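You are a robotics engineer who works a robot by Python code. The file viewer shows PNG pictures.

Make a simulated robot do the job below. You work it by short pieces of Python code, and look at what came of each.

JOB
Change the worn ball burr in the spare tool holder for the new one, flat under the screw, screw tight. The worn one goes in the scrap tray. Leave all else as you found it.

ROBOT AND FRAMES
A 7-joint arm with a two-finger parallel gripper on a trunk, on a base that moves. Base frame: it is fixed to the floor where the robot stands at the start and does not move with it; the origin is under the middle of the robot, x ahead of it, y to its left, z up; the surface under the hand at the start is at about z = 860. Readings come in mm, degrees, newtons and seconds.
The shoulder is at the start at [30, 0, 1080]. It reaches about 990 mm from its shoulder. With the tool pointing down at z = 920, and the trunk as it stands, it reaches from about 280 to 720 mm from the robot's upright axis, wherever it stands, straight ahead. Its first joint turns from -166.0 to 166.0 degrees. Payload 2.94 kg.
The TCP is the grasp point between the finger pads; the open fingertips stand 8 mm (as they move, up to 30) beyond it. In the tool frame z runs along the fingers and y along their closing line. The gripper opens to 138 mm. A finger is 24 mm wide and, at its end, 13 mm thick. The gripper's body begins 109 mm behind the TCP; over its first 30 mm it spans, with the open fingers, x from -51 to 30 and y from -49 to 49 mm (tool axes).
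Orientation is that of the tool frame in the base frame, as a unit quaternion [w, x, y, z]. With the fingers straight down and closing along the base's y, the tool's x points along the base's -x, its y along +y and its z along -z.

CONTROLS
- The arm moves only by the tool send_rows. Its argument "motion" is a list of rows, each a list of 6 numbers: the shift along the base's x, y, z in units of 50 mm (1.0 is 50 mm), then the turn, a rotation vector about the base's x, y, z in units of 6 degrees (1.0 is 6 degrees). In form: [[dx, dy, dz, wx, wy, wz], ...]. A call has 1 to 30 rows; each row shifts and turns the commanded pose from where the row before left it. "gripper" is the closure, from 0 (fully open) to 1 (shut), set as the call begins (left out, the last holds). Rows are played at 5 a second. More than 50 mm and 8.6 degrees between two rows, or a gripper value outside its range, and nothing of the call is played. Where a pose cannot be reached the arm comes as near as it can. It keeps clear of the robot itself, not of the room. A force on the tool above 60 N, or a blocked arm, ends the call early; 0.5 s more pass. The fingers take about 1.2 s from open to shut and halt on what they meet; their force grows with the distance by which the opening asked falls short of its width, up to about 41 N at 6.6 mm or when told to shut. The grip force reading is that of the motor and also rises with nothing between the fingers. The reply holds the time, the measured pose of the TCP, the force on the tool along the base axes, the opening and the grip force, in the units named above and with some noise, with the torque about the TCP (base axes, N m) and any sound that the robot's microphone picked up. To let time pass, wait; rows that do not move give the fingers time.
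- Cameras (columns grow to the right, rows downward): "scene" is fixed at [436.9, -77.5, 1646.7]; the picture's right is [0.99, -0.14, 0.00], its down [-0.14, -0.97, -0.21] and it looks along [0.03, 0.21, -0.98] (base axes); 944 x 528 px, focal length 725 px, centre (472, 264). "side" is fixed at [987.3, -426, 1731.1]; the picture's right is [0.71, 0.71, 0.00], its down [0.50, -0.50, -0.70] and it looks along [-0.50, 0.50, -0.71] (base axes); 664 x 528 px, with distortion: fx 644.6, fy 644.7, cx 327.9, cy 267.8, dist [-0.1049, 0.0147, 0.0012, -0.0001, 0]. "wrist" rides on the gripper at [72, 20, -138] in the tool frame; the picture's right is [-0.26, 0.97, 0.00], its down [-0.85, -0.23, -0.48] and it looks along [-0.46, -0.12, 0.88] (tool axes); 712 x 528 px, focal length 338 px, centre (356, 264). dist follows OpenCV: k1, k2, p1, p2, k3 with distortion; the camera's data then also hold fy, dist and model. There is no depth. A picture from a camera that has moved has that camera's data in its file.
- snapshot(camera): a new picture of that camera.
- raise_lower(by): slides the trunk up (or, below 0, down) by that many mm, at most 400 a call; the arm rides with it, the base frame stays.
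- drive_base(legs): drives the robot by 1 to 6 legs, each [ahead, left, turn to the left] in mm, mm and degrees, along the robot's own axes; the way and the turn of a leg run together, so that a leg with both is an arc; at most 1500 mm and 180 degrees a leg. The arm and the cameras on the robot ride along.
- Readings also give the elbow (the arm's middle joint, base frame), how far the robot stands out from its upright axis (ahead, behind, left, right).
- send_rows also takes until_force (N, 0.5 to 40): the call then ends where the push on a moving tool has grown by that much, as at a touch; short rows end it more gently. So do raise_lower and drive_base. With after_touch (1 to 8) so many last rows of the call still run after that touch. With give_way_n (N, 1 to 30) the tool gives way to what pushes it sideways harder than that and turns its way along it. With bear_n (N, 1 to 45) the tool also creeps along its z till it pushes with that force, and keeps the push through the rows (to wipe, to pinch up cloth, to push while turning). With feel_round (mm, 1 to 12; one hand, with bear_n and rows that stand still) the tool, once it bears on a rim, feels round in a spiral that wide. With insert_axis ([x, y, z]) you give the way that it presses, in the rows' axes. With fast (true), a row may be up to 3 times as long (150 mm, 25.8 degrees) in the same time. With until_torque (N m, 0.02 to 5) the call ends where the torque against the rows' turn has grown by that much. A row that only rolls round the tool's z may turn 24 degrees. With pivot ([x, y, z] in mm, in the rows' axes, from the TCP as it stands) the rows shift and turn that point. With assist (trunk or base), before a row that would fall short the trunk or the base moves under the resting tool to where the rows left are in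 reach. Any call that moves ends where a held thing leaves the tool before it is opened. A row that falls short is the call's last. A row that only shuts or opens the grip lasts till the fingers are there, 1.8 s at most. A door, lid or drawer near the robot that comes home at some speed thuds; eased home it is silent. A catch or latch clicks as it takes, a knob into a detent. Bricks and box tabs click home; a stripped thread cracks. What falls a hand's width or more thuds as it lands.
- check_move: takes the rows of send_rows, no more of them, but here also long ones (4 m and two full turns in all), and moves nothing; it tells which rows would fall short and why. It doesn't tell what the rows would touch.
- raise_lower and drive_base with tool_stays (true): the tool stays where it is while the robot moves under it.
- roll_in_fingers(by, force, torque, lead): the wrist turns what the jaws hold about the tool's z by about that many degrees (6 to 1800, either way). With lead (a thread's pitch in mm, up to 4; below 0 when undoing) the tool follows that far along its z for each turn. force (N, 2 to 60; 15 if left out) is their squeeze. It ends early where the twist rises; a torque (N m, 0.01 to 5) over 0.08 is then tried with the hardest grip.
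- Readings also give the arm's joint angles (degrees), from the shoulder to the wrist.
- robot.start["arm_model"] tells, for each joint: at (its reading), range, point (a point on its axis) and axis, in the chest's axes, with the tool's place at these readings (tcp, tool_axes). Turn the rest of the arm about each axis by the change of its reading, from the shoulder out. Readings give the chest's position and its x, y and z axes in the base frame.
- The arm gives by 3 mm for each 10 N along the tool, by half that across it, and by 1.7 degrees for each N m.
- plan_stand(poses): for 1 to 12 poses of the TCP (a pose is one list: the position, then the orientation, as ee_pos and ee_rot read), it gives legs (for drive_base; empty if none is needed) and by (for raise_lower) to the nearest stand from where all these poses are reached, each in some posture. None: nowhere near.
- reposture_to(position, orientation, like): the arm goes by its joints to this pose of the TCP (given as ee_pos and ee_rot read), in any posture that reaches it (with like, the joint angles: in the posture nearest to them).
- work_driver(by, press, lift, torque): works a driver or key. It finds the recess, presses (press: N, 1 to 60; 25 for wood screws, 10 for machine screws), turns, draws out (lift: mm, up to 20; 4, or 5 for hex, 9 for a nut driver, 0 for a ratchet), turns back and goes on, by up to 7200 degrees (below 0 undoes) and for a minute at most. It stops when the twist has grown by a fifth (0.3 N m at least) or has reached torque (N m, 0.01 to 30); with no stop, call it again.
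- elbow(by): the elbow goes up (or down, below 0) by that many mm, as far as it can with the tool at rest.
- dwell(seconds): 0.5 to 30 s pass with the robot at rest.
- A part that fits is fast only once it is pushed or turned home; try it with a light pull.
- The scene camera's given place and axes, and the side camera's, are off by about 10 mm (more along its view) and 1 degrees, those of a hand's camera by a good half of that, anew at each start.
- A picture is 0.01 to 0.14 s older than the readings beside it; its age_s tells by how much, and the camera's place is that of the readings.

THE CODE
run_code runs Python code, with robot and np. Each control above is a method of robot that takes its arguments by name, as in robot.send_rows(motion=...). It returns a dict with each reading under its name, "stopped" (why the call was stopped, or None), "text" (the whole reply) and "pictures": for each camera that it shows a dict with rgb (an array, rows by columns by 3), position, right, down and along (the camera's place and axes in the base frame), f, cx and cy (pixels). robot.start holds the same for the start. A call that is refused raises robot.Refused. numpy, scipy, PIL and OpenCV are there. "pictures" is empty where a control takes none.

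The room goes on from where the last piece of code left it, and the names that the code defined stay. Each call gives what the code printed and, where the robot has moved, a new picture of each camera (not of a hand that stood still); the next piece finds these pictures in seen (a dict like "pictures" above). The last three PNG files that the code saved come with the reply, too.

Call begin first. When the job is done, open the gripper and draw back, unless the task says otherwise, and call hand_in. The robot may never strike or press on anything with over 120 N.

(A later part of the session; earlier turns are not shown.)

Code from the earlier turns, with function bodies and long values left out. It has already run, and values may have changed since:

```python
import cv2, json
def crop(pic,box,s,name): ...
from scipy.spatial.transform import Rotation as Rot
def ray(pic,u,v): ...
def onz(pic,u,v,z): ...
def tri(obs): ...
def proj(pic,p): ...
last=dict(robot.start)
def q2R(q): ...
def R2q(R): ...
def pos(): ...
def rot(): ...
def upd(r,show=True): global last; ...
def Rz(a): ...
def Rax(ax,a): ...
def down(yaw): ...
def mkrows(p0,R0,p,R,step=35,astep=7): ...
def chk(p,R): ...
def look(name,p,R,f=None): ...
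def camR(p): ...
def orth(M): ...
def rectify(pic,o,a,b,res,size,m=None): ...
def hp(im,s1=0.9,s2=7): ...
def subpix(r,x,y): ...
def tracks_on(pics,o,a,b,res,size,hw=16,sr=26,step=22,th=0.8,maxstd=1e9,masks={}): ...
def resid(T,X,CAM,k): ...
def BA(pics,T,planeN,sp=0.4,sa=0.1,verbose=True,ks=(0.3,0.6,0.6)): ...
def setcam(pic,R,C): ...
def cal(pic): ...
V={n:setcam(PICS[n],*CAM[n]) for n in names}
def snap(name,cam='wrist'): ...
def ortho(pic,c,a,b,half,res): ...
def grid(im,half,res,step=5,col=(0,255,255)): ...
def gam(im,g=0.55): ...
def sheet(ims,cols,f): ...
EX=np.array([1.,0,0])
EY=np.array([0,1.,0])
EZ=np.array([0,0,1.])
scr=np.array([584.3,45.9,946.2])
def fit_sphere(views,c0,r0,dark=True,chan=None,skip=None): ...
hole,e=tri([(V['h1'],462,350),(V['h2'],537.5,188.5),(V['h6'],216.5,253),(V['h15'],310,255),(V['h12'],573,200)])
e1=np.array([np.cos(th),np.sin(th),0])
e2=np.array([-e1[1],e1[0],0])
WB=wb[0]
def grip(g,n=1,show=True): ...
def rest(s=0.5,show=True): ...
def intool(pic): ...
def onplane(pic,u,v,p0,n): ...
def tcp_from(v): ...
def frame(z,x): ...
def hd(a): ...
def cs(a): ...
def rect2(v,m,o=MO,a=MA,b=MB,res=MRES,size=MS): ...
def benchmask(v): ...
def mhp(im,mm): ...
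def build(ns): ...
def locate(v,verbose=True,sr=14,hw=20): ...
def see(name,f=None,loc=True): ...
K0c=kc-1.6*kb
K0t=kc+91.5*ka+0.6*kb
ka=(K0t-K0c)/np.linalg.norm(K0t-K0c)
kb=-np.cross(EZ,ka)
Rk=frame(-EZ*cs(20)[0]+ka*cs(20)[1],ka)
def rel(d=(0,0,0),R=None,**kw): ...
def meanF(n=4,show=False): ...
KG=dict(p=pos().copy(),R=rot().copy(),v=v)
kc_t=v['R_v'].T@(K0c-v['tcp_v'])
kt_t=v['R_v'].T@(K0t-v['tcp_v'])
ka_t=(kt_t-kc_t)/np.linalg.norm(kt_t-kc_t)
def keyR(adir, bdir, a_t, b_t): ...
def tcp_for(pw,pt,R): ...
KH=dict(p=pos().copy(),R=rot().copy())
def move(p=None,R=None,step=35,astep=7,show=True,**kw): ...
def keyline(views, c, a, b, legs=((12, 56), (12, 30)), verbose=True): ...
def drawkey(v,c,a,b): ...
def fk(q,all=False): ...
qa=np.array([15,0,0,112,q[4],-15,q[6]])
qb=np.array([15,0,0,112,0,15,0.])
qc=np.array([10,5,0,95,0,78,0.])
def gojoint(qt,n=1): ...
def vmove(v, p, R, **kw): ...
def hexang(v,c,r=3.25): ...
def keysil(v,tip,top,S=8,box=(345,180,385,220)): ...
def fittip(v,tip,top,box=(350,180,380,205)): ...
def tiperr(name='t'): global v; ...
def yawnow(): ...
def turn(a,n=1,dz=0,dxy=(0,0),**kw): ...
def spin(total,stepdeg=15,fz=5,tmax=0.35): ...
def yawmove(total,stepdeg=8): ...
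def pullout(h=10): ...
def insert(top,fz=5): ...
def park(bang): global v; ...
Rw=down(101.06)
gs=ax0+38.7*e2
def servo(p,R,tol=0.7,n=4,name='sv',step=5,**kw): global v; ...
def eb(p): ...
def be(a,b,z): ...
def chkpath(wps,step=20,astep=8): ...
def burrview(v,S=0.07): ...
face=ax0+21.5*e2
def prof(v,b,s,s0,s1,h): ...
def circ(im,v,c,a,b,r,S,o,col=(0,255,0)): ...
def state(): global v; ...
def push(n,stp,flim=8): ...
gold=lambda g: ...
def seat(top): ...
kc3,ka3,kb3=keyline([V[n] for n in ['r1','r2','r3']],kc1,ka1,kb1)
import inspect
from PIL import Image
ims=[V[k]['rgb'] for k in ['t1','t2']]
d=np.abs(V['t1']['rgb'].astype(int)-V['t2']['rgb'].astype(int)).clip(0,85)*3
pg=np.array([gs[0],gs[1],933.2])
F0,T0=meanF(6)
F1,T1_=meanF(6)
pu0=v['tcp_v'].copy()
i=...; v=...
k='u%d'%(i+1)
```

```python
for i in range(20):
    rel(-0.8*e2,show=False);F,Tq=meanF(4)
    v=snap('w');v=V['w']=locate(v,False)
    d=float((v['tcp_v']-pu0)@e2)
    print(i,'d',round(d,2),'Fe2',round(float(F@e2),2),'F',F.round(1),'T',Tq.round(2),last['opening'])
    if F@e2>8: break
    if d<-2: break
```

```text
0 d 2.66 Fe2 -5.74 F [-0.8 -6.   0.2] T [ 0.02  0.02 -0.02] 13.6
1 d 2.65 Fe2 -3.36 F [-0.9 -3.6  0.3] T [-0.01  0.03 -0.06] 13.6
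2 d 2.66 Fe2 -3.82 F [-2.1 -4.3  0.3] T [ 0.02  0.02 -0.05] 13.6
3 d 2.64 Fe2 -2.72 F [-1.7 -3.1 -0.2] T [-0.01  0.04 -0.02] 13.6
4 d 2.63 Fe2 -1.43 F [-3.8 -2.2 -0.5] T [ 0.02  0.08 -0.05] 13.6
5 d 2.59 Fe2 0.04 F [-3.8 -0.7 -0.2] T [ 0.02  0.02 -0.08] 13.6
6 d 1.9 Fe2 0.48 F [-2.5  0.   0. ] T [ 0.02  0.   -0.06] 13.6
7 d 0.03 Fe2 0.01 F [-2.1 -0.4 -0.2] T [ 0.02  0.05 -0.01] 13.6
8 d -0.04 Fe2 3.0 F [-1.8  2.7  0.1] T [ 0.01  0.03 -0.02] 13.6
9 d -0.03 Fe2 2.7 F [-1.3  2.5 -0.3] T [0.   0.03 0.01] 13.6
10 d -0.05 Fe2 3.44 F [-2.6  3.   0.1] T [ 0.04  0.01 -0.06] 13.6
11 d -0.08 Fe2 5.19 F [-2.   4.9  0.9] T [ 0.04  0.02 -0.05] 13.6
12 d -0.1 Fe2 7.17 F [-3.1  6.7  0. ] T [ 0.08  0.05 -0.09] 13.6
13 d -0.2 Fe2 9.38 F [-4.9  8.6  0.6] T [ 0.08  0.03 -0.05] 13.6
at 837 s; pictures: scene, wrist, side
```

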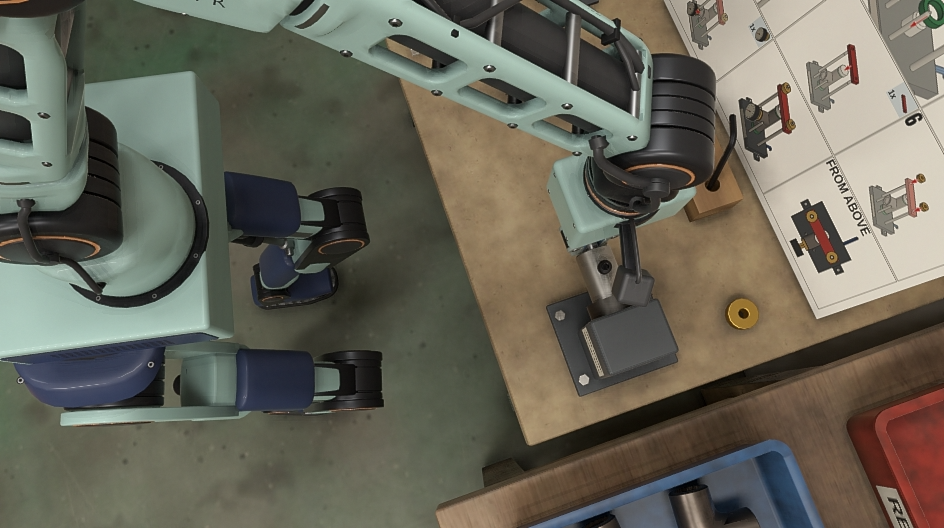

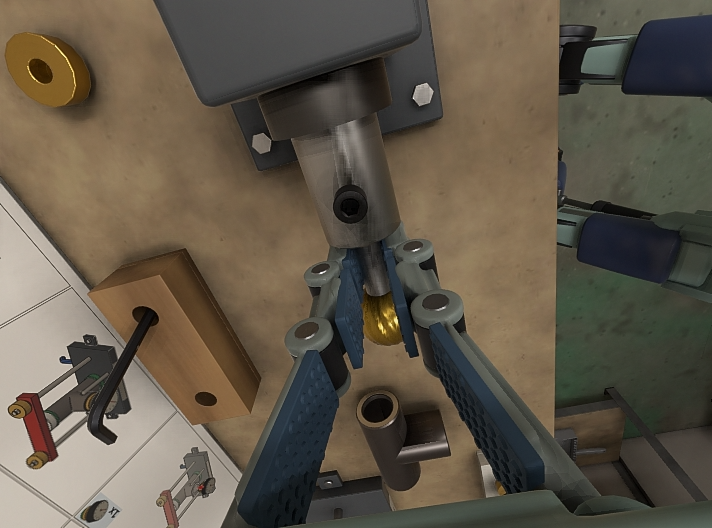

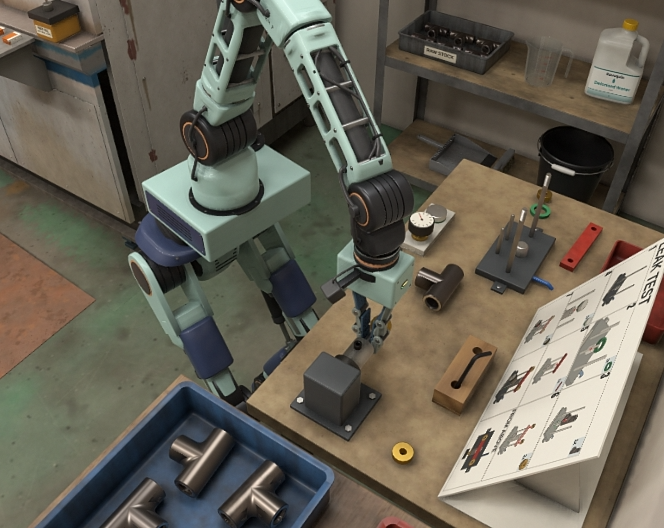

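```python
for i in range(3):
    F,Tq=meanF(4)
    d=0.18*(F@e1)*e1+0.2*((F@e2)-5)*e2
    print(F.round(1),d.round(2))
    rel(d,show=False)
F,Tq=meanF(4);print(F)
grip(0.86,2);grip(0.72,3)
rel([0,0,40],step=6,until_force=6);rest(show=False)
v=see('w1')
ims=[]
for k in ['t0','t3','w1']:
    o=ortho(V[k],WB-e2*15,e1,e2,45,0.15) if True else None
    ims.append(o)
print(type(ims[0]),np.shape(ims[0]))
sheet(ims,3,'a.png')
```

```text
[-4.5  8.7  0. ] [-0.65  0.77  0.  ]
[-2.4  7.1 -0.3] [-0.27  0.44  0.  ]
[-2.9  6.7 -0.8] [-0.36  0.36  0.  ]
[-2.2  4.8 -0.3]
t 842.9 pos [577.7, 83.8, 932.3] q [0.0, 0.771, -0.636, -0.002] F [0.2, 0.0, -0.5] T [-0.01, 0.04, 0.03] open 19.2 gf 0.1  
t 843.9 pos [577.6, 83.9, 932.3] q [0.0, 0.771, -0.636, -0.002] F [-0.3, -0.7, 0.2] T [0.03, 0.0, -0.01] open 38.2 gf 0.1  
t 845.9 pos [575.9, 81.9, 973.2] q [-0.001, 0.771, -0.636, -0.001] F [-0.8, -0.6, 0.0] T [0.0, -0.01, -0.02] open 38.2 gf 0.1  
locate n 160 shift [ 0.28  -0.588  0.195  0.092 -0.091 -0.081] err 0.05 tcp [576.781  81.236 972.825] ee-tcp [-0.781  0.564  0.075]
Traceback (most recent call last):
  File "code91", line 13, in <module>
    o=ortho(V[k],WB-e2*15,e1,e2,45,0.15) if True else None
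      ~~~~~^^^^^^^^^^^^^^^^^^^^^^^^^^^^^
  File "code15", line 14, in ortho
    n=int(2*half[0]/res),int(2*half[1]/res)
            ~~~~^^^
TypeError: 'int' object is not subscriptable
at 846 s; pictures: scene, wrist, side
```

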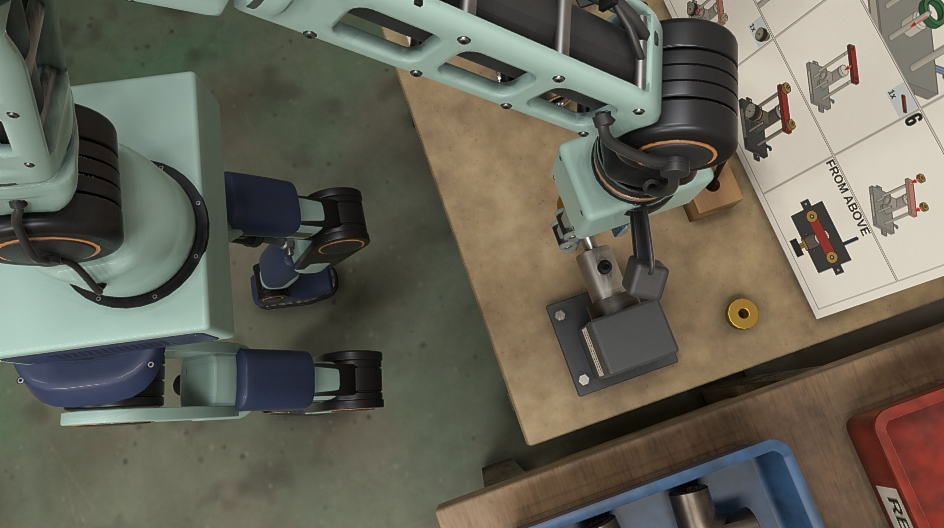

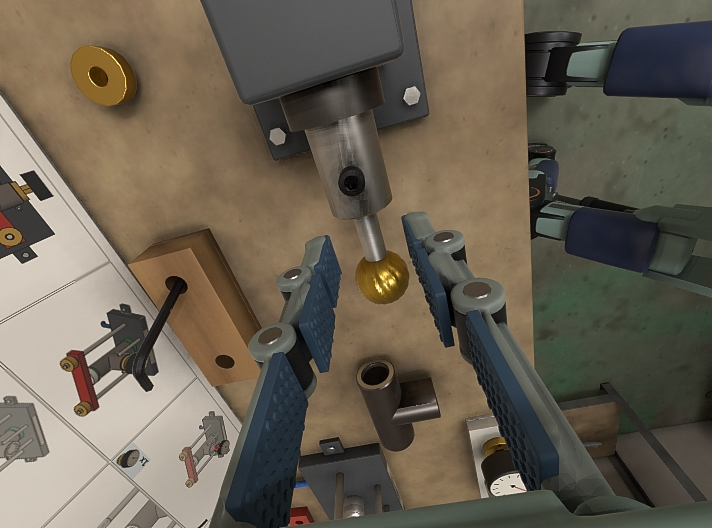

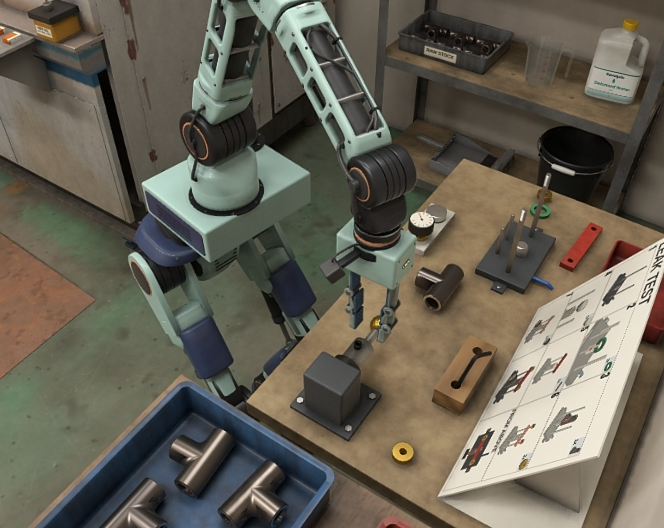

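```python
ims=[]
for k in ['t0','t3','w1']:
    ims.append(ortho(V[k],WB-e2*35,e1,-e2,(30,60),0.15))
print(type(ims[0]),np.shape(ims[0]))
sheet(ims,3,'a.png')
print(list(V.keys()))
```

```text
<class 'numpy.ndarray'> (800, 400, 3)
['w0', 'w1', 'h1', 'h2', 'h3', 'h4', 'h5', 'h6', 'h7', 'h8', 'h9', 'h10', 'h11', 'h12', 'h13', 'h14', 'h15', 'g50', 'g70', 'g80', 'g90', 'g100', 's0', 'k1', 'k2', 'k3', 'k4', 'k5', 'k6', 'k7', 'k8', 'k9', 'k10', 'k11', 'k12', 'k13', 'k14', 'k15', 'k16', 'k17', 'k18', 'k19', 'k20', 'k21', 'k22', 't', 'k23', 'p1', 'p2', 'b1', 'sv', 'b2', 'b3', 'b4', 'b5', 'b6', 'b7', 'n1', 'n2', 'n3', 'n3s', 'n3c', 'n4', 'n5', 'n6', 'n7', 'n8', 'n9', 'n10', 'n11', 'n12', 'n13', 'k24', 'k25', 'k26', 'k27', 'f1', 'r1', 'r2', 'r3', 't0', 't1', 't2', 't3', 'u0', 'u1', 'u2', 'u3', 'u4', 'u5', 'u6', 'u7', 'u8', 'u9', 'w']
at 846 s; pictures: a.png
```

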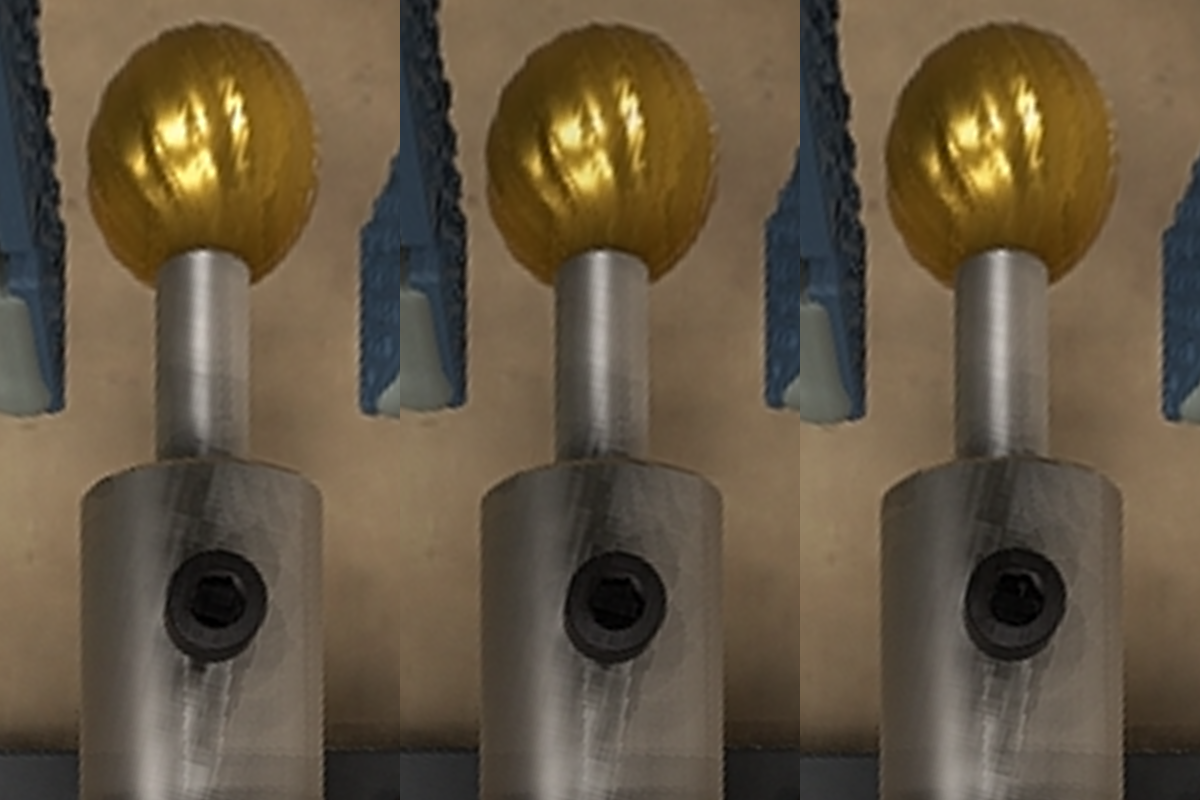

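```python
c=scr-[0,0,6]
L=[]
for k,v in V.items():
    if 'position' not in v: continue
    try: uv=proj(v,c)
    except Exception: continue
    w=c-v['position'];dist=np.linalg.norm(w);el=np.degrees(np.arcsin(-w[2]/dist))
    if (w@v['along'])>0 and 10<uv[0]<v['rgb'].shape[1]-10 and 10<uv[1]<518 and el<50: L.append((k,round(dist),round(el),round(np.degrees(np.arctan2(w[1],w[0])))))
print(L)
ims=[]
for k,*_ in L[:24]:
    v=V[k];w=c-v['position'];w/=np.linalg.norm(w);a=np.cross(w,EZ);a/=np.linalg.norm(a);b=np.cross(w,a)
    im=ortho(v,c,a,b,(20,20),0.2).copy();cv2.putText(im,k,(4,16),0,0.6,(255,255,0),1);ims.append(im)
if ims: sheet(ims,6,'a.png')
```

```text
[('w0', 421, 50, -22), ('h10', 235, 25, 13), ('h11', 217, 43, -10), ('h12', 248, 41, -68), ('s0', 487, 41, -57), ('k14', 214, 47, -75), ('k17', 317, 47, -118), ('k26', 241, 44, -150), ('r3', 222, 48, -72)]
at 846 s; pictures: a.png
```

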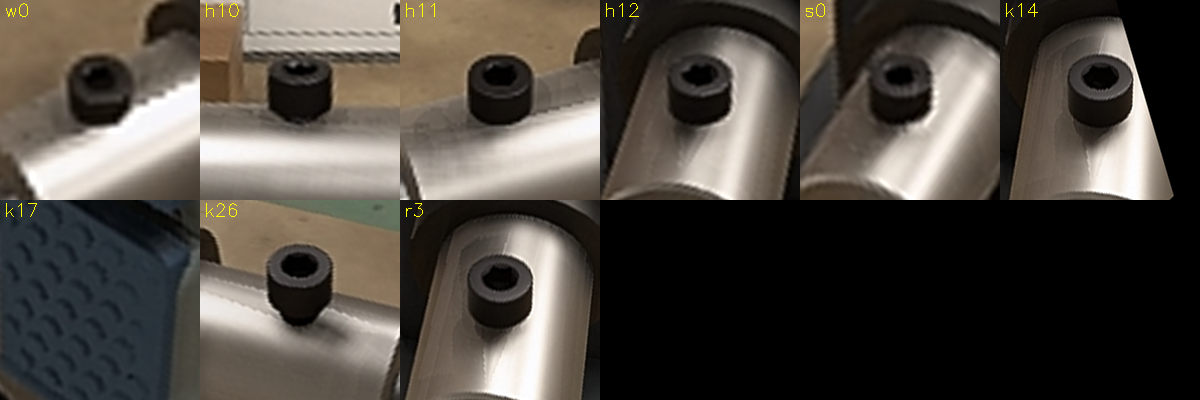

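```python
L=[]
for k,v in V.items():
    if 'position' not in v: continue
    uv=proj(v,scr);w=scr-v['position'];dist=np.linalg.norm(w);el=np.degrees(np.arcsin(-w[2]/dist))
    if (w@v['along'])>0 and 10<uv[0]<v['rgb'].shape[1]-10 and 10<uv[1]<518 and el>42 and dist<260: L.append((k,round(dist),round(el)))
print(L)
keys=[k for k,*_ in L if k[0] in 'hk' or k in ('r1','r2','r3','t0','t1','u0','u9','w','w1')]
ims=[]
for k in keys[:24]:
    im=ortho(V[k],scr,EX,-EY,(8,8),0.08).astype(np.float32);im=(np.clip(im/90,0,1)**0.8*255).astype(np.uint8).copy();cv2.putText(im,k,(4,16),0,0.6,(255,0,0),2);ims.append(im)
sheet(ims,6,'a.png')
```

```text
[('w1', 166, 74), ('h1', 249, 60), ('h2', 248, 61), ('h4', 243, 63), ('h5', 235, 69), ('h6', 225, 75), ('h7', 240, 71), ('h8', 258, 74), ('h13', 238, 67), ('h14', 197, 67), ('h15', 253, 70), ('g50', 240, 52), ('g70', 240, 52), ('g80', 240, 52), ('g90', 240, 52), ('g100', 239, 53), ('k14', 209, 46), ('k15', 256, 59), ('k16', 243, 66), ('k22', 248, 73), ('t', 238, 72), ('b1', 163, 75), ('sv', 127, 71), ('b2', 128, 71), ('b3', 123, 80), ('n9', 226, 69), ('n10', 161, 63), ('n11', 188, 75), ('n12', 223, 78), ('n13', 249, 61), ('k24', 248, 66), ('k26', 237, 43), ('r1', 245, 64), ('r3', 217, 47), ('t0', 164, 75), ('t1', 128, 71), ('t2', 127, 72), ('t3', 166, 75), ('u0', 127, 71), ('u1', 127, 71), ('u2', 127, 71), ('u3', 127, 71), ('u4', 126, 72), ('u5', 126, 72), ('u6', 126, 72), ('u7', 126, 72), ('u8', 126, 72), ('u9', 126, 72), ('w', 127, 70)]
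at 846 s; pictures: a.png
```

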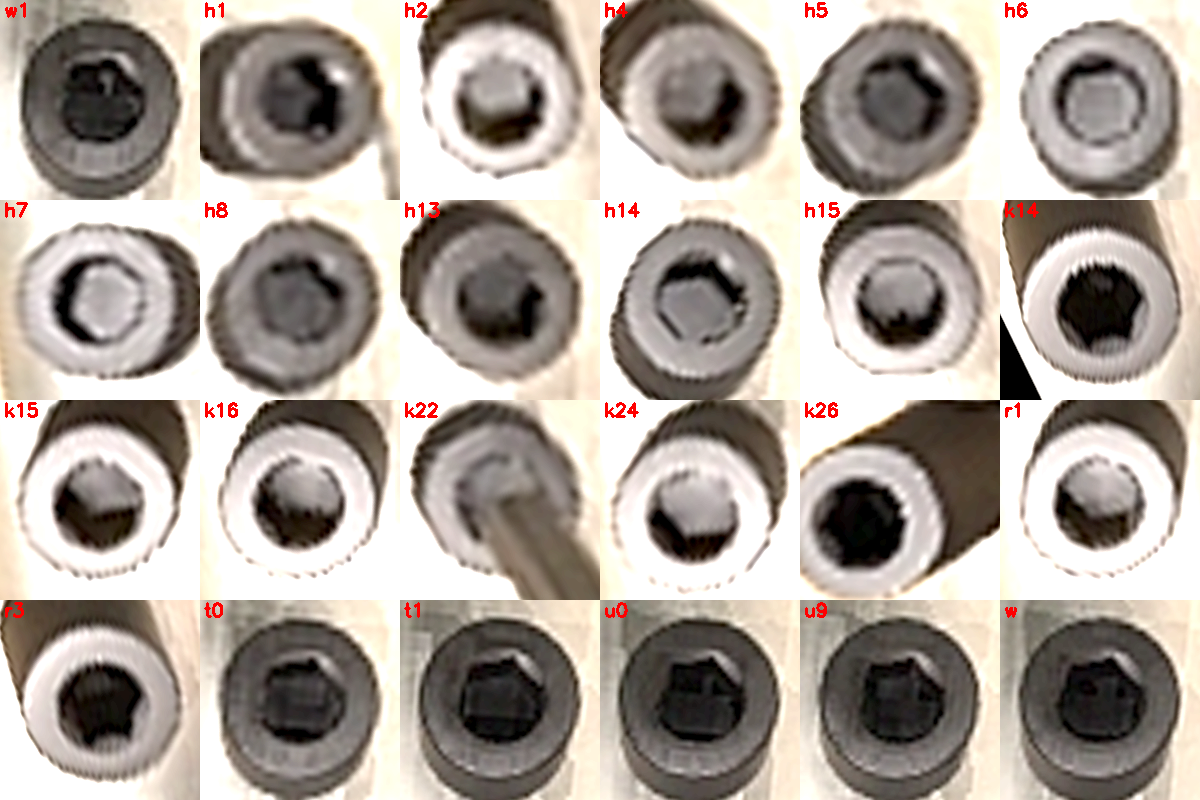

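```python
print('KG',{k:(np.round(KG[k],2) if not isinstance(KG[k],dict) else list(KG[k].keys())) for k in KG if k!='rgb'})
print('Rk',Rk.round(3),'ka_t',ka_t,'kc_t',kc_t,'kt_t',kt_t,'K0c',K0c,'K0t',K0t,'ka',ka,'kb',kb)
print(last['text'])
print(qa,qb,qc)
Rs_=keyR(ka3,kb3,ka_t,EY);ps_=tcp_for(kc3,kc_t,Rs_)
print(Rs_.round(3),ps_)
camt=np.array([72,20,-138.])
for nm,(p,R) in {'KH':(KH['p'],KH['R']),'new':(ps_,Rs_)}.items():
    print(nm,'cam',(p+R@camt).round(0),eb(p+R@camt),'body corners',[eb(p+R@np.array([x,y,-109.])) for x in (-51,30) for y in (-49,49)])
print('WB',eb(WB),'hole',eb(hole),'tee',eb([566,243,877]))
```

```text
KG {'p': array([505.3, 622.7, 889.9]), 'R': array([[-0.21, -0.98, -0.07],
       [-0.92,  0.22, -0.33],
       [ 0.34, -0.01, -0.94]]), 'v': ['position', 'right', 'down', 'along', 'f', 'cx', 'cy', 'age_s', 'rgb', 'tcp', 'R', 'tcp_v', 'R_v']}
Rk [[-0.202 -0.977 -0.073]
 [-0.918  0.215 -0.334]
 [ 0.342  0.    -0.94 ]] ka_t [ 0.942 -0.003  0.336] kc_t [-24.74    0.472  20.583] kt_t [61.455  0.198 51.363] K0c [508.834 637.777 863.2  ] K0t [489.2   548.381 863.2  ] ka [-0.215 -0.977  0.   ] kb [-0.977  0.215 -0.   ]
time: 846.4
ee_pos: [576.0, 81.8, 972.9]
ee_rot: [0.0, 0.771, -0.636, -0.002]
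wrist_force: [-0.5, 0.0, -0.5]
mean force: [0.17, 0.31, 0.21]
ft_torque: [0.01, -0.02, -0.03]
opening: 38.2
gripper_force: 0.2
joint angles: [-1.9, 17.6, -11.7, 107.2, 4.4, 55.7, -113.2]
elbow: [275.0, 144.6, 1415.4]
trunk travel left (down, up): [-301.0, 152.0]
robot x, y, heading: [101.1, 148.3, -0.1]
stands out: [526.0, 283.0, 283.0, 283.0]
chest position: [104.9, 147.3, 1081.5]
chest axes: [[1.0, -0.0078, 0.0], [0.0078, 1.0, 0.0], [0.0, 0.0, 1.0]]
[ 15.    0.    0.  112.  148.3 -15.  -89.9] [ 15.   0.   0. 112.   0.  15.   0.] [10.  5.  0. 95.  0. 78.  0.]
[[-0.425  0.296  0.856]
 [-0.213  0.886 -0.412]
 [-0.88  -0.357 -0.313]] [700.557 153.893 937.085]
KH cam [550. 193. 915.] [576.8  83.6 915.3] body corners [array([ 620.2,   14.4, 1033.9]), array([ 659.3,  102. , 1013.7]), array([589.5,  10.8, 959. ]), array([628.5,  98.4, 938.8])]
new cam [558. 213. 910.] [588.3 102.2 909.8] body corners [array([ 634.9,   45.2, 1033.6]), array([680. , 124.9, 998.7]), array([597.9,  34.9, 962.3]), array([643. , 114.6, 927.4])]
WB [582.3   5.2 918.1] hole [731.9 -14.9 895.5] tee [602.1 129.9 877. ]
at 846 s; pictures: none, as the robot has not moved
```

```python
move([576,82,1060],Rw,step=20)
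move([450,100,1130],down(0),step=25,astep=8)
print(last['joint angles'],last['elbow'])
r=upd(robot.drive_base(legs=[[-39,135,0]]));print(r['robot x, y, heading'],r['stopped'])
rest()
print(last['joint angles'],last['elbow'])
```

```text
t 847.9 pos [577.4, 82.5, 1060.7] q [0.0, 0.771, -0.636, -0.002] F [-0.5, 0.4, 0.2] T [-0.02, 0.02, 0.0] open 38.2 gf 0.2  
t 851.2 pos [471.4, 96.6, 1119.1] q [-0.003, -0.151, 0.989, -0.004] F [-1.0, -0.7, 0.2] T [-0.03, 0.02, -0.03] open 38.2 gf 0.3 STOP stopped in row 13: the arm was blocked (arm near the robot's body); the commanded pose is now the measured one
[-13.7, -6.6, -19.5, 110.3, -2.8, 76.2, -22.9] [131.8, 134.9, 1442.3]
t 853.1 pos [434.6, 239.1, 1118.1] q [-0.003, -0.153, 0.988, -0.004] F [-0.1, -0.3, 0.4] T [-0.02, 0.01, 0.01] open 38.2 gf 0.0  
[68.3, 289.1, -0.3] None
t 853.6 pos [434.8, 239.4, 1118.1] q [-0.003, -0.153, 0.988, -0.004] F [-0.1, 0.6, 0.8] T [0.0, 0.05, -0.03] open 38.2 gf 0.0  
[-13.7, -6.6, -19.5, 110.4, -2.8, 76.1, -22.9] [92.1, 275.9, 1444.0]
at 854 s; pictures: scene, wrist, side
```

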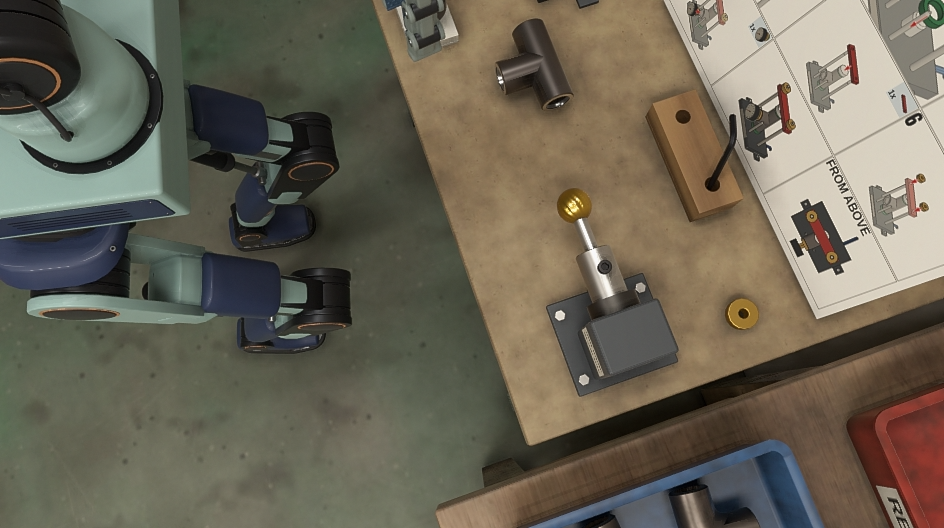

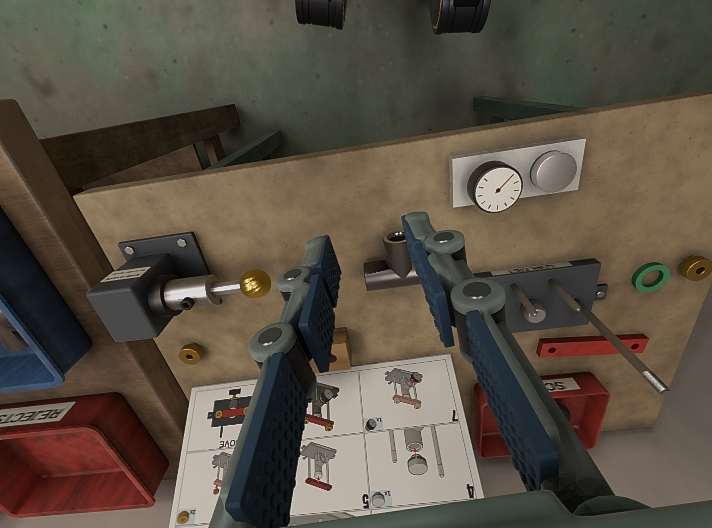

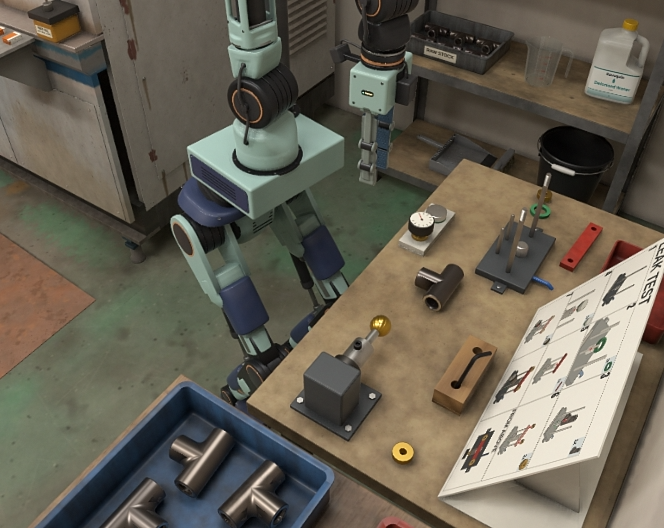

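```python
a55=np.array([np.sin(np.radians(56)),0,np.cos(np.radians(56))])
gp_t=np.array([-4.5,0,24.0])
c55=gp_t-24*a55
Rs_=keyR(ka3,kb3,a55,EY);ps_=tcp_for(kc3,c55,Rs_)
print('c55',c55,'R',Rs_.round(3),'p',ps_,'cam',eb(ps_+Rs_@camt))
print('finger corners',[ (ps_+Rs_@np.array([x,y,28.])).round(0) for x in (-12,12) for y in (-23,23)])
pre=ps_-60*Rs_[:,2]
print(pre)
chkpath([([600,200,1100],down(-15)),(pre+[0,0,70],Rs_),(pre,Rs_),(ps_,Rs_)],step=30,astep=8)
Rl_=keyR(ka,kb,a55,EY);pl_=tcp_for(K0c+[0,0,4],c55,Rl_);print(Rl_.round(3),pl_)
print(robot.plan_stand(poses=[list(map(float,np.r_[ps_,R2q(Rs_)])),list(map(float,np.r_[pl_,R2q(Rl_)])),list(map(float,np.r_[pl_+[0,0,150],R2q(Rl_)]))])['text'])
```

```text
c55 [-24.397   0.     10.579] R [[-0.624  0.295  0.723]
 [-0.106  0.885 -0.453]
 [-0.774 -0.359 -0.521]] p [705.935 153.301 938.867] cam [599.9 112.9 947.9]
finger corners [array([727., 122., 942.]), array([740., 162., 925.]), array([712., 119., 923.]), array([725., 160., 907.])]
[662.532 180.479 970.133]
19 every row is in reach
[[-0.178 -0.977 -0.12 ]
 [-0.81   0.215 -0.546]
 [ 0.559  0.    -0.829]] [505.764 623.8   889.613]
legs: [[75.0, 75.0, 0.0]]
by: 0.0
at 854 s; pictures: scene, wrist, side
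```

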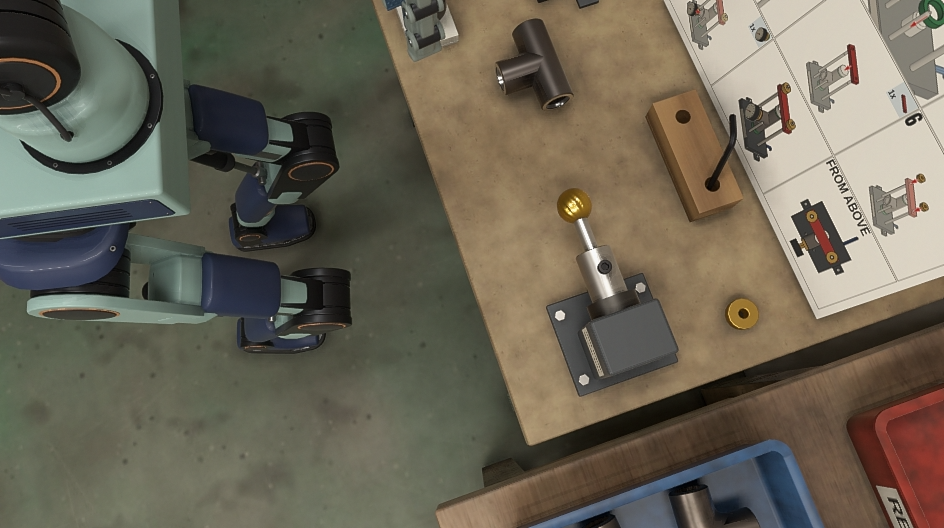

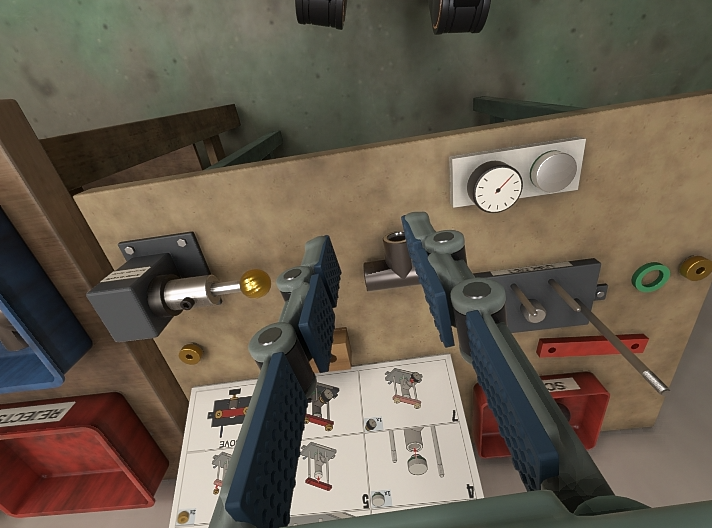

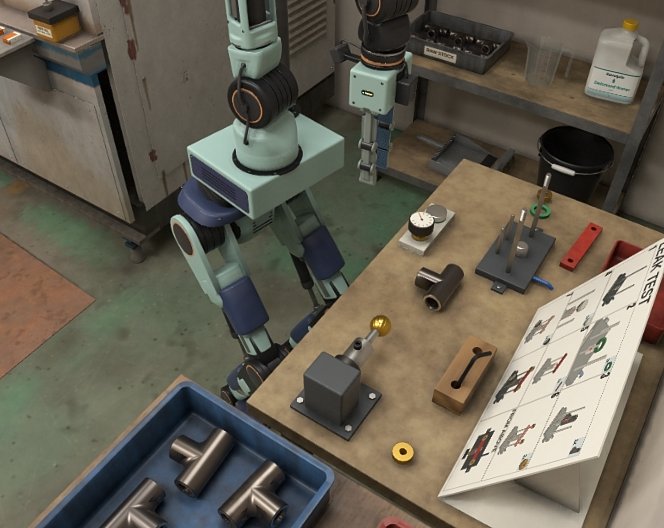

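```python
move([600,200,1100],down(-15),step=25);print(last['joint angles'],last['elbow'])
Rm_=(Rot.from_rotvec(0.55*Rot.from_matrix(Rs_@down(-15).T).as_rotvec()).as_matrix())@down(-15)
move([655,185,1050],Rm_,step=20,astep=6);rest(show=False);print(last['joint angles'],last['elbow'])
v=see('x1')
move(pre+[0,0,55],Rs_,step=15,astep=5);rest(show=False);print(last['joint angles'],last['elbow'])
v=see('x2')
kc4,ka4,kb4=keyline([V['x1'],V['x2'],V['w1'],V['u0']],kc3,ka3,kb3)
sheet([drawkey(V[k],kc4,ka4,kb4) for k in ['x1','x2','w1','u0']],2,'a.png')
```

```text
t 855.5 pos [601.5, 198.1, 1100.0] q [-0.004, 0.133, 0.991, 0.0] F [-0.8, 0.2, -0.2] T [-0.01, 0.01, -0.02] open 38.2 gf 0.1  
[-6.9, 22.8, -23.4, 79.5, 8.9, 79.9, -1.7] [266.1, 295.6, 1399.5]
t 857.7 pos [654.3, 185.8, 1049.7] q [0.245, 0.09, 0.956, -0.134] F [0.3, 0.3, 0.8] T [0.02, 0.03, 0.03] open 38.2 gf 0.4  
[-22.2, 14.8, -28.8, 106.6, -15.5, 32.7, 17.6] [212.6, 319.7, 1420.0]
locate n 85 shift [ 0.193  0.207 -0.629  0.112 -0.178 -0.106] err 0.03 tcp [ 653.474  185.919 1049.855] ee-tcp [ 0.626 -0.119 -0.255]
t 860.0 pos [661.6, 179.9, 1026.8] q [0.431, 0.051, 0.871, -0.231] F [0.6, -0.3, -0.2] T [-0.01, -0.01, -0.03] open 38.2 gf 0.0  
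[-66.3, 45.4, -81.4, 127.1, -43.2, -13.8, 64.9] [234.1, 512.9, 1328.7]
locate n 36 shift [ 0.294 -0.128 -0.572  0.12  -0.052  0.052] err 0.03 tcp [ 660.831  179.314 1026.802] ee-tcp [ 0.769  0.286 -0.102]
fit n 124 36 med 0.06 corner [729.23  151.133 952.476] a [-0.097 -0.338 -0.936] b [ 0.264  0.898 -0.352] tip [720.313 120.215 866.821]
at 861 s; pictures: scene, wrist, side, a.png
```

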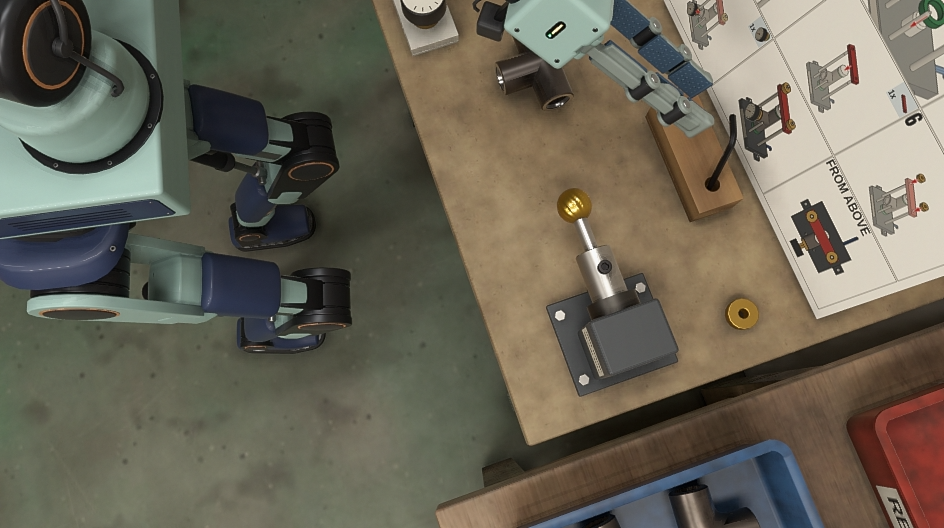

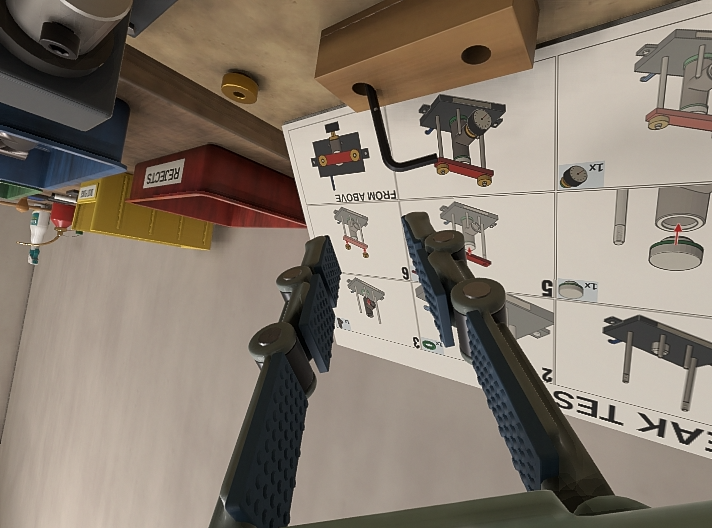

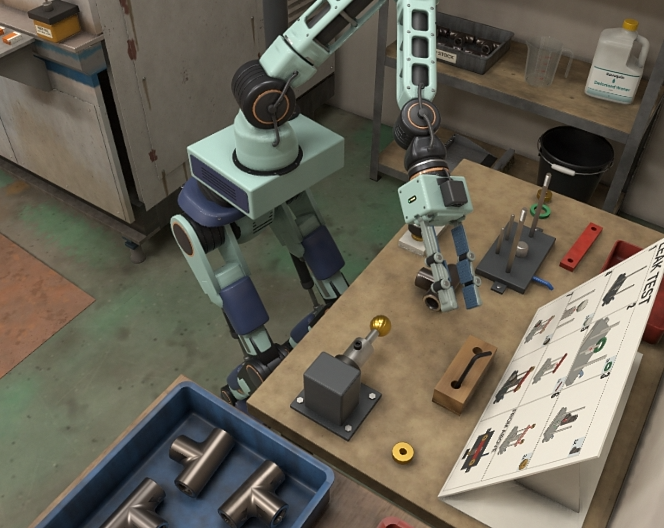

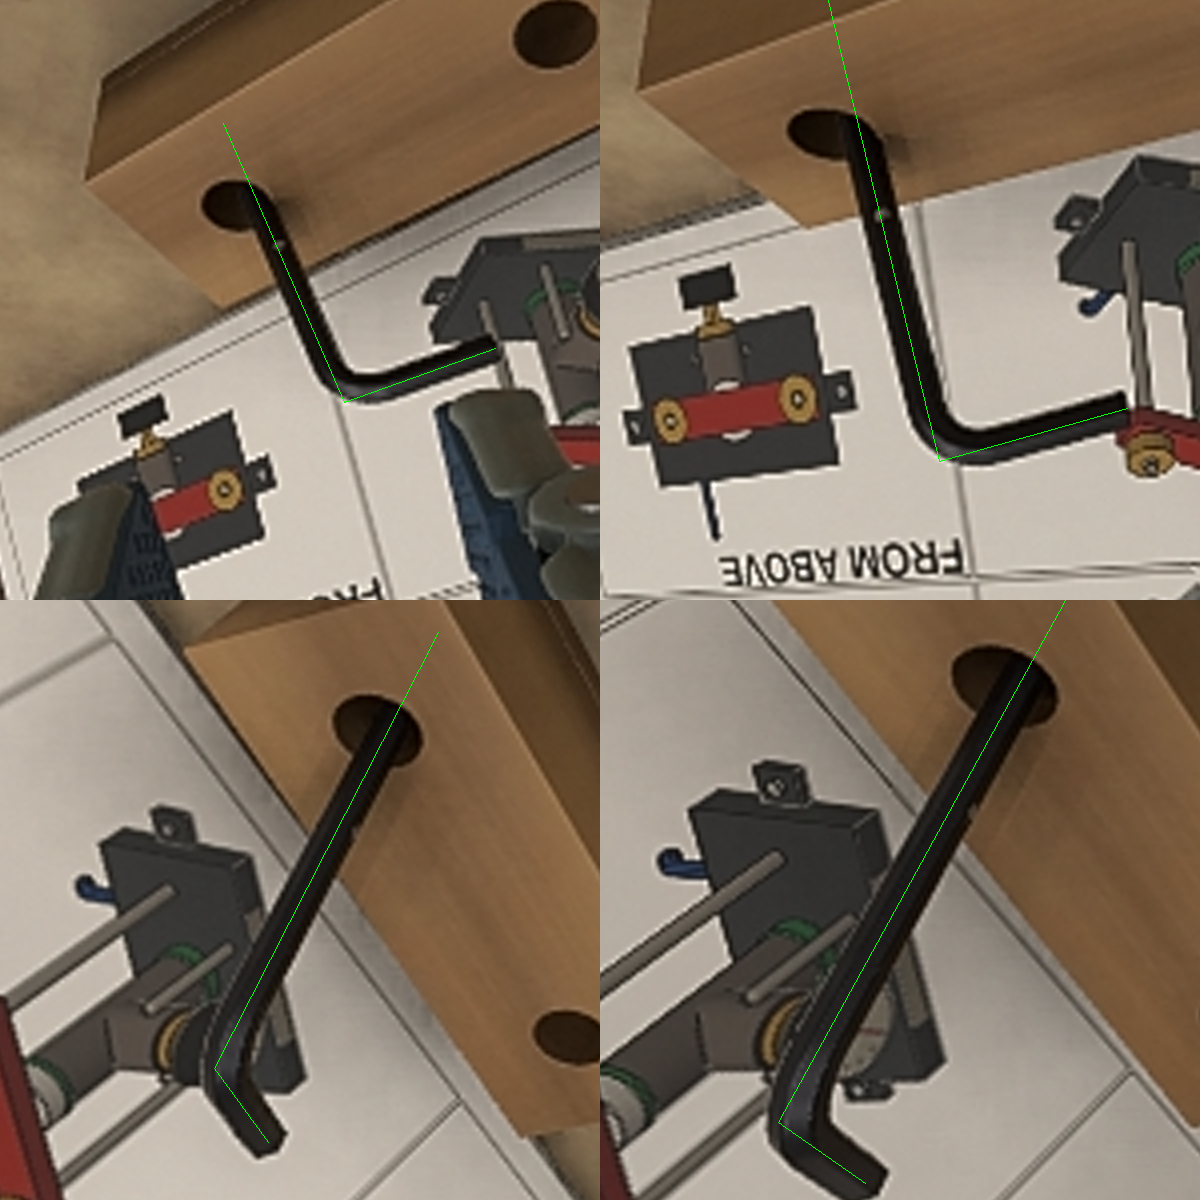

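```python
Rs_=keyR(ka4,kb4,a55,EY);ps_=tcp_for(kc4,c55,Rs_);print(ps_)
grip(0.82,2)
move(ps_-45*Rs_[:,2],Rs_,step=12,astep=4,until_force=6);rest(show=False);print(last['joint angles'],last['elbow'])
move(ps_-16*Rs_[:,2],Rs_,step=8,astep=4,until_force=4);rest(show=False);print(last['joint angles'],last['elbow'])
v=servo(ps_-16*Rs_[:,2],Rs_,tol=0.8,n=3,name='x3',until_force=4)
print('corner in tool',v['R_v'].T@(kc4-v['tcp_v']))
sheet([drawkey(v,kc4,ka4,kb4)],1,'a.png')
```

```text
[706.33  152.612 939.04 ]
t 861.3 pos [661.6, 179.6, 1026.7] q [0.434, 0.052, 0.869, -0.231] F [0.1, 0.2, 0.3] T [0.02, 0.01, 0.0] open 24.2 gf 0.0  
t 864.4 pos [672.2, 171.7, 962.0] q [0.434, 0.04, 0.871, -0.225] F [-0.8, -0.2, -0.6] T [-0.01, -0.02, -0.03] open 24.2 gf 0.1  
[-59.8, 58.9, -76.3, 127.4, -33.3, -25.3, 64.7] [283.5, 541.8, 1261.1]
t 866.6 pos [697.2, 159.4, 946.5] q [0.435, 0.042, 0.872, -0.222] F [0.5, -0.5, 0.6] T [0.0, 0.01, 0.01] open 24.2 gf 0.0  
[-54.5, 61.0, -73.2, 123.0, -32.2, -26.0, 64.9] [308.0, 529.5, 1247.5]
servo err [-1.59  0.12  0.58] [-0.17 -0.04  0.25]
servo err [-0.1   0.03  0.1 ] [-0.19 -0.03  0.25]
corner in tool [-24.495   0.11   26.364]
at 868 s; pictures: scene, wrist, side, a.png
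```

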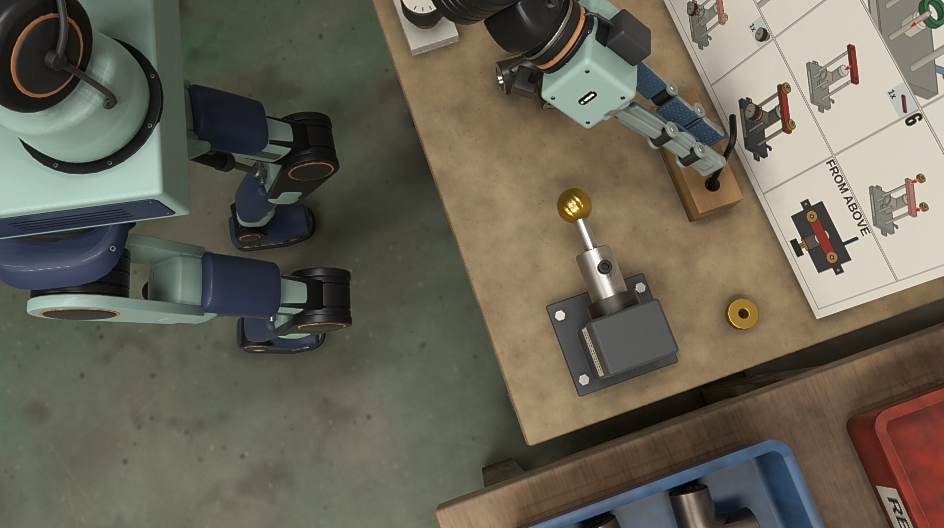

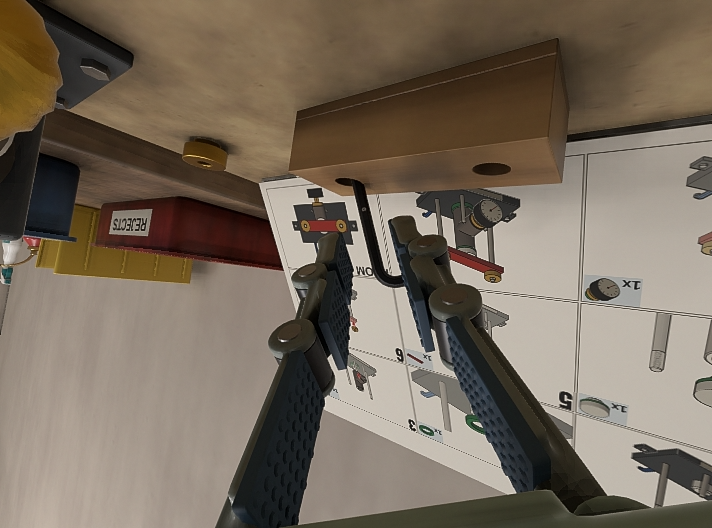

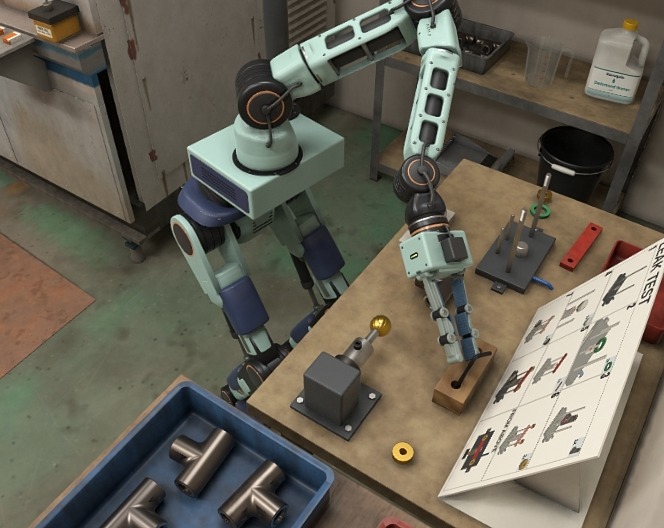

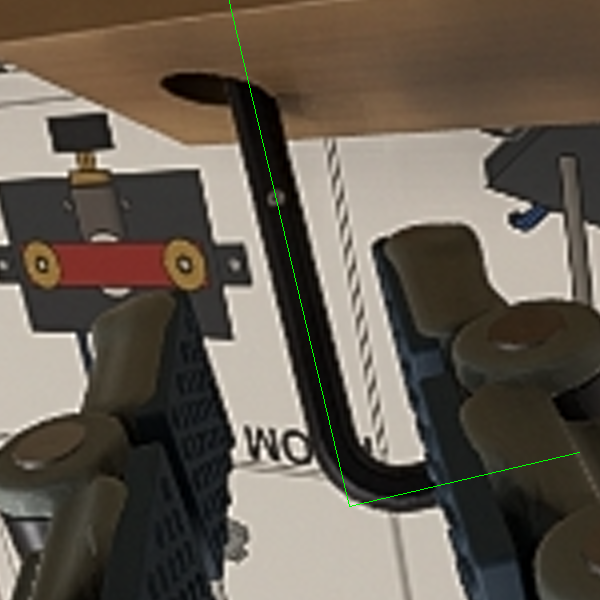

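```python
pgk=ps_-0.8*Rs_[:,1]+0.5*Rs_[:,2]
rel(16*Rs_[:,2],step=3,until_force=4);rest(show=False)
v=servo(pgk,Rs_,tol=0.8,n=3,name='x4',until_force=4)
print('corner in tool',v['R_v'].T@(kc4-v['tcp_v']))
if not last['stopped']:
    grip(0.92,2);grip(1,3);print(meanF())
    v=see('x5')
    sheet([drawkey(V['x4'],kc4,ka4,kb4),drawkey(v,kc4,ka4,kb4)],2,'a.png')
```

```text
t 870.2 pos [707.1, 154.9, 941.3] q [0.435, 0.042, 0.872, -0.222] F [0.4, 0.1, -0.4] T [0.01, 0.03, -0.02] open 24.2 gf 0.1  
servo err [-0.8  -1.87 -0.9 ] [-0.2  -0.04  0.21]
servo err [ 0.29 -0.52  0.04] [-0.19 -0.06 -0.27]
corner in tool [-24.544   0.322  10.499]
t 872.6 pos [706.7, 152.1, 939.4] q [0.439, 0.04, 0.87, -0.221] F [0.6, 0.2, -0.3] T [0.03, -0.03, -0.02] open 11.1 gf 0.5  
t 873.8 pos [706.8, 152.4, 939.2] q [0.438, 0.038, 0.871, -0.22] F [0.0, -0.9, 0.1] T [-0.03, -0.02, 0.01] open 7.6 gf 40.8  
(array([-0.4,  0.8,  1.1]), array([ 0.01, -0.03, -0.01]))
locate n 49 shift [ 0.012  0.459 -0.39   0.123  0.011 -0.003] err 0.04 tcp [706.148 152.595 938.937] ee-tcp [ 0.652 -0.195  0.263]
at 875 s; pictures: scene, wrist, side, a.png
```

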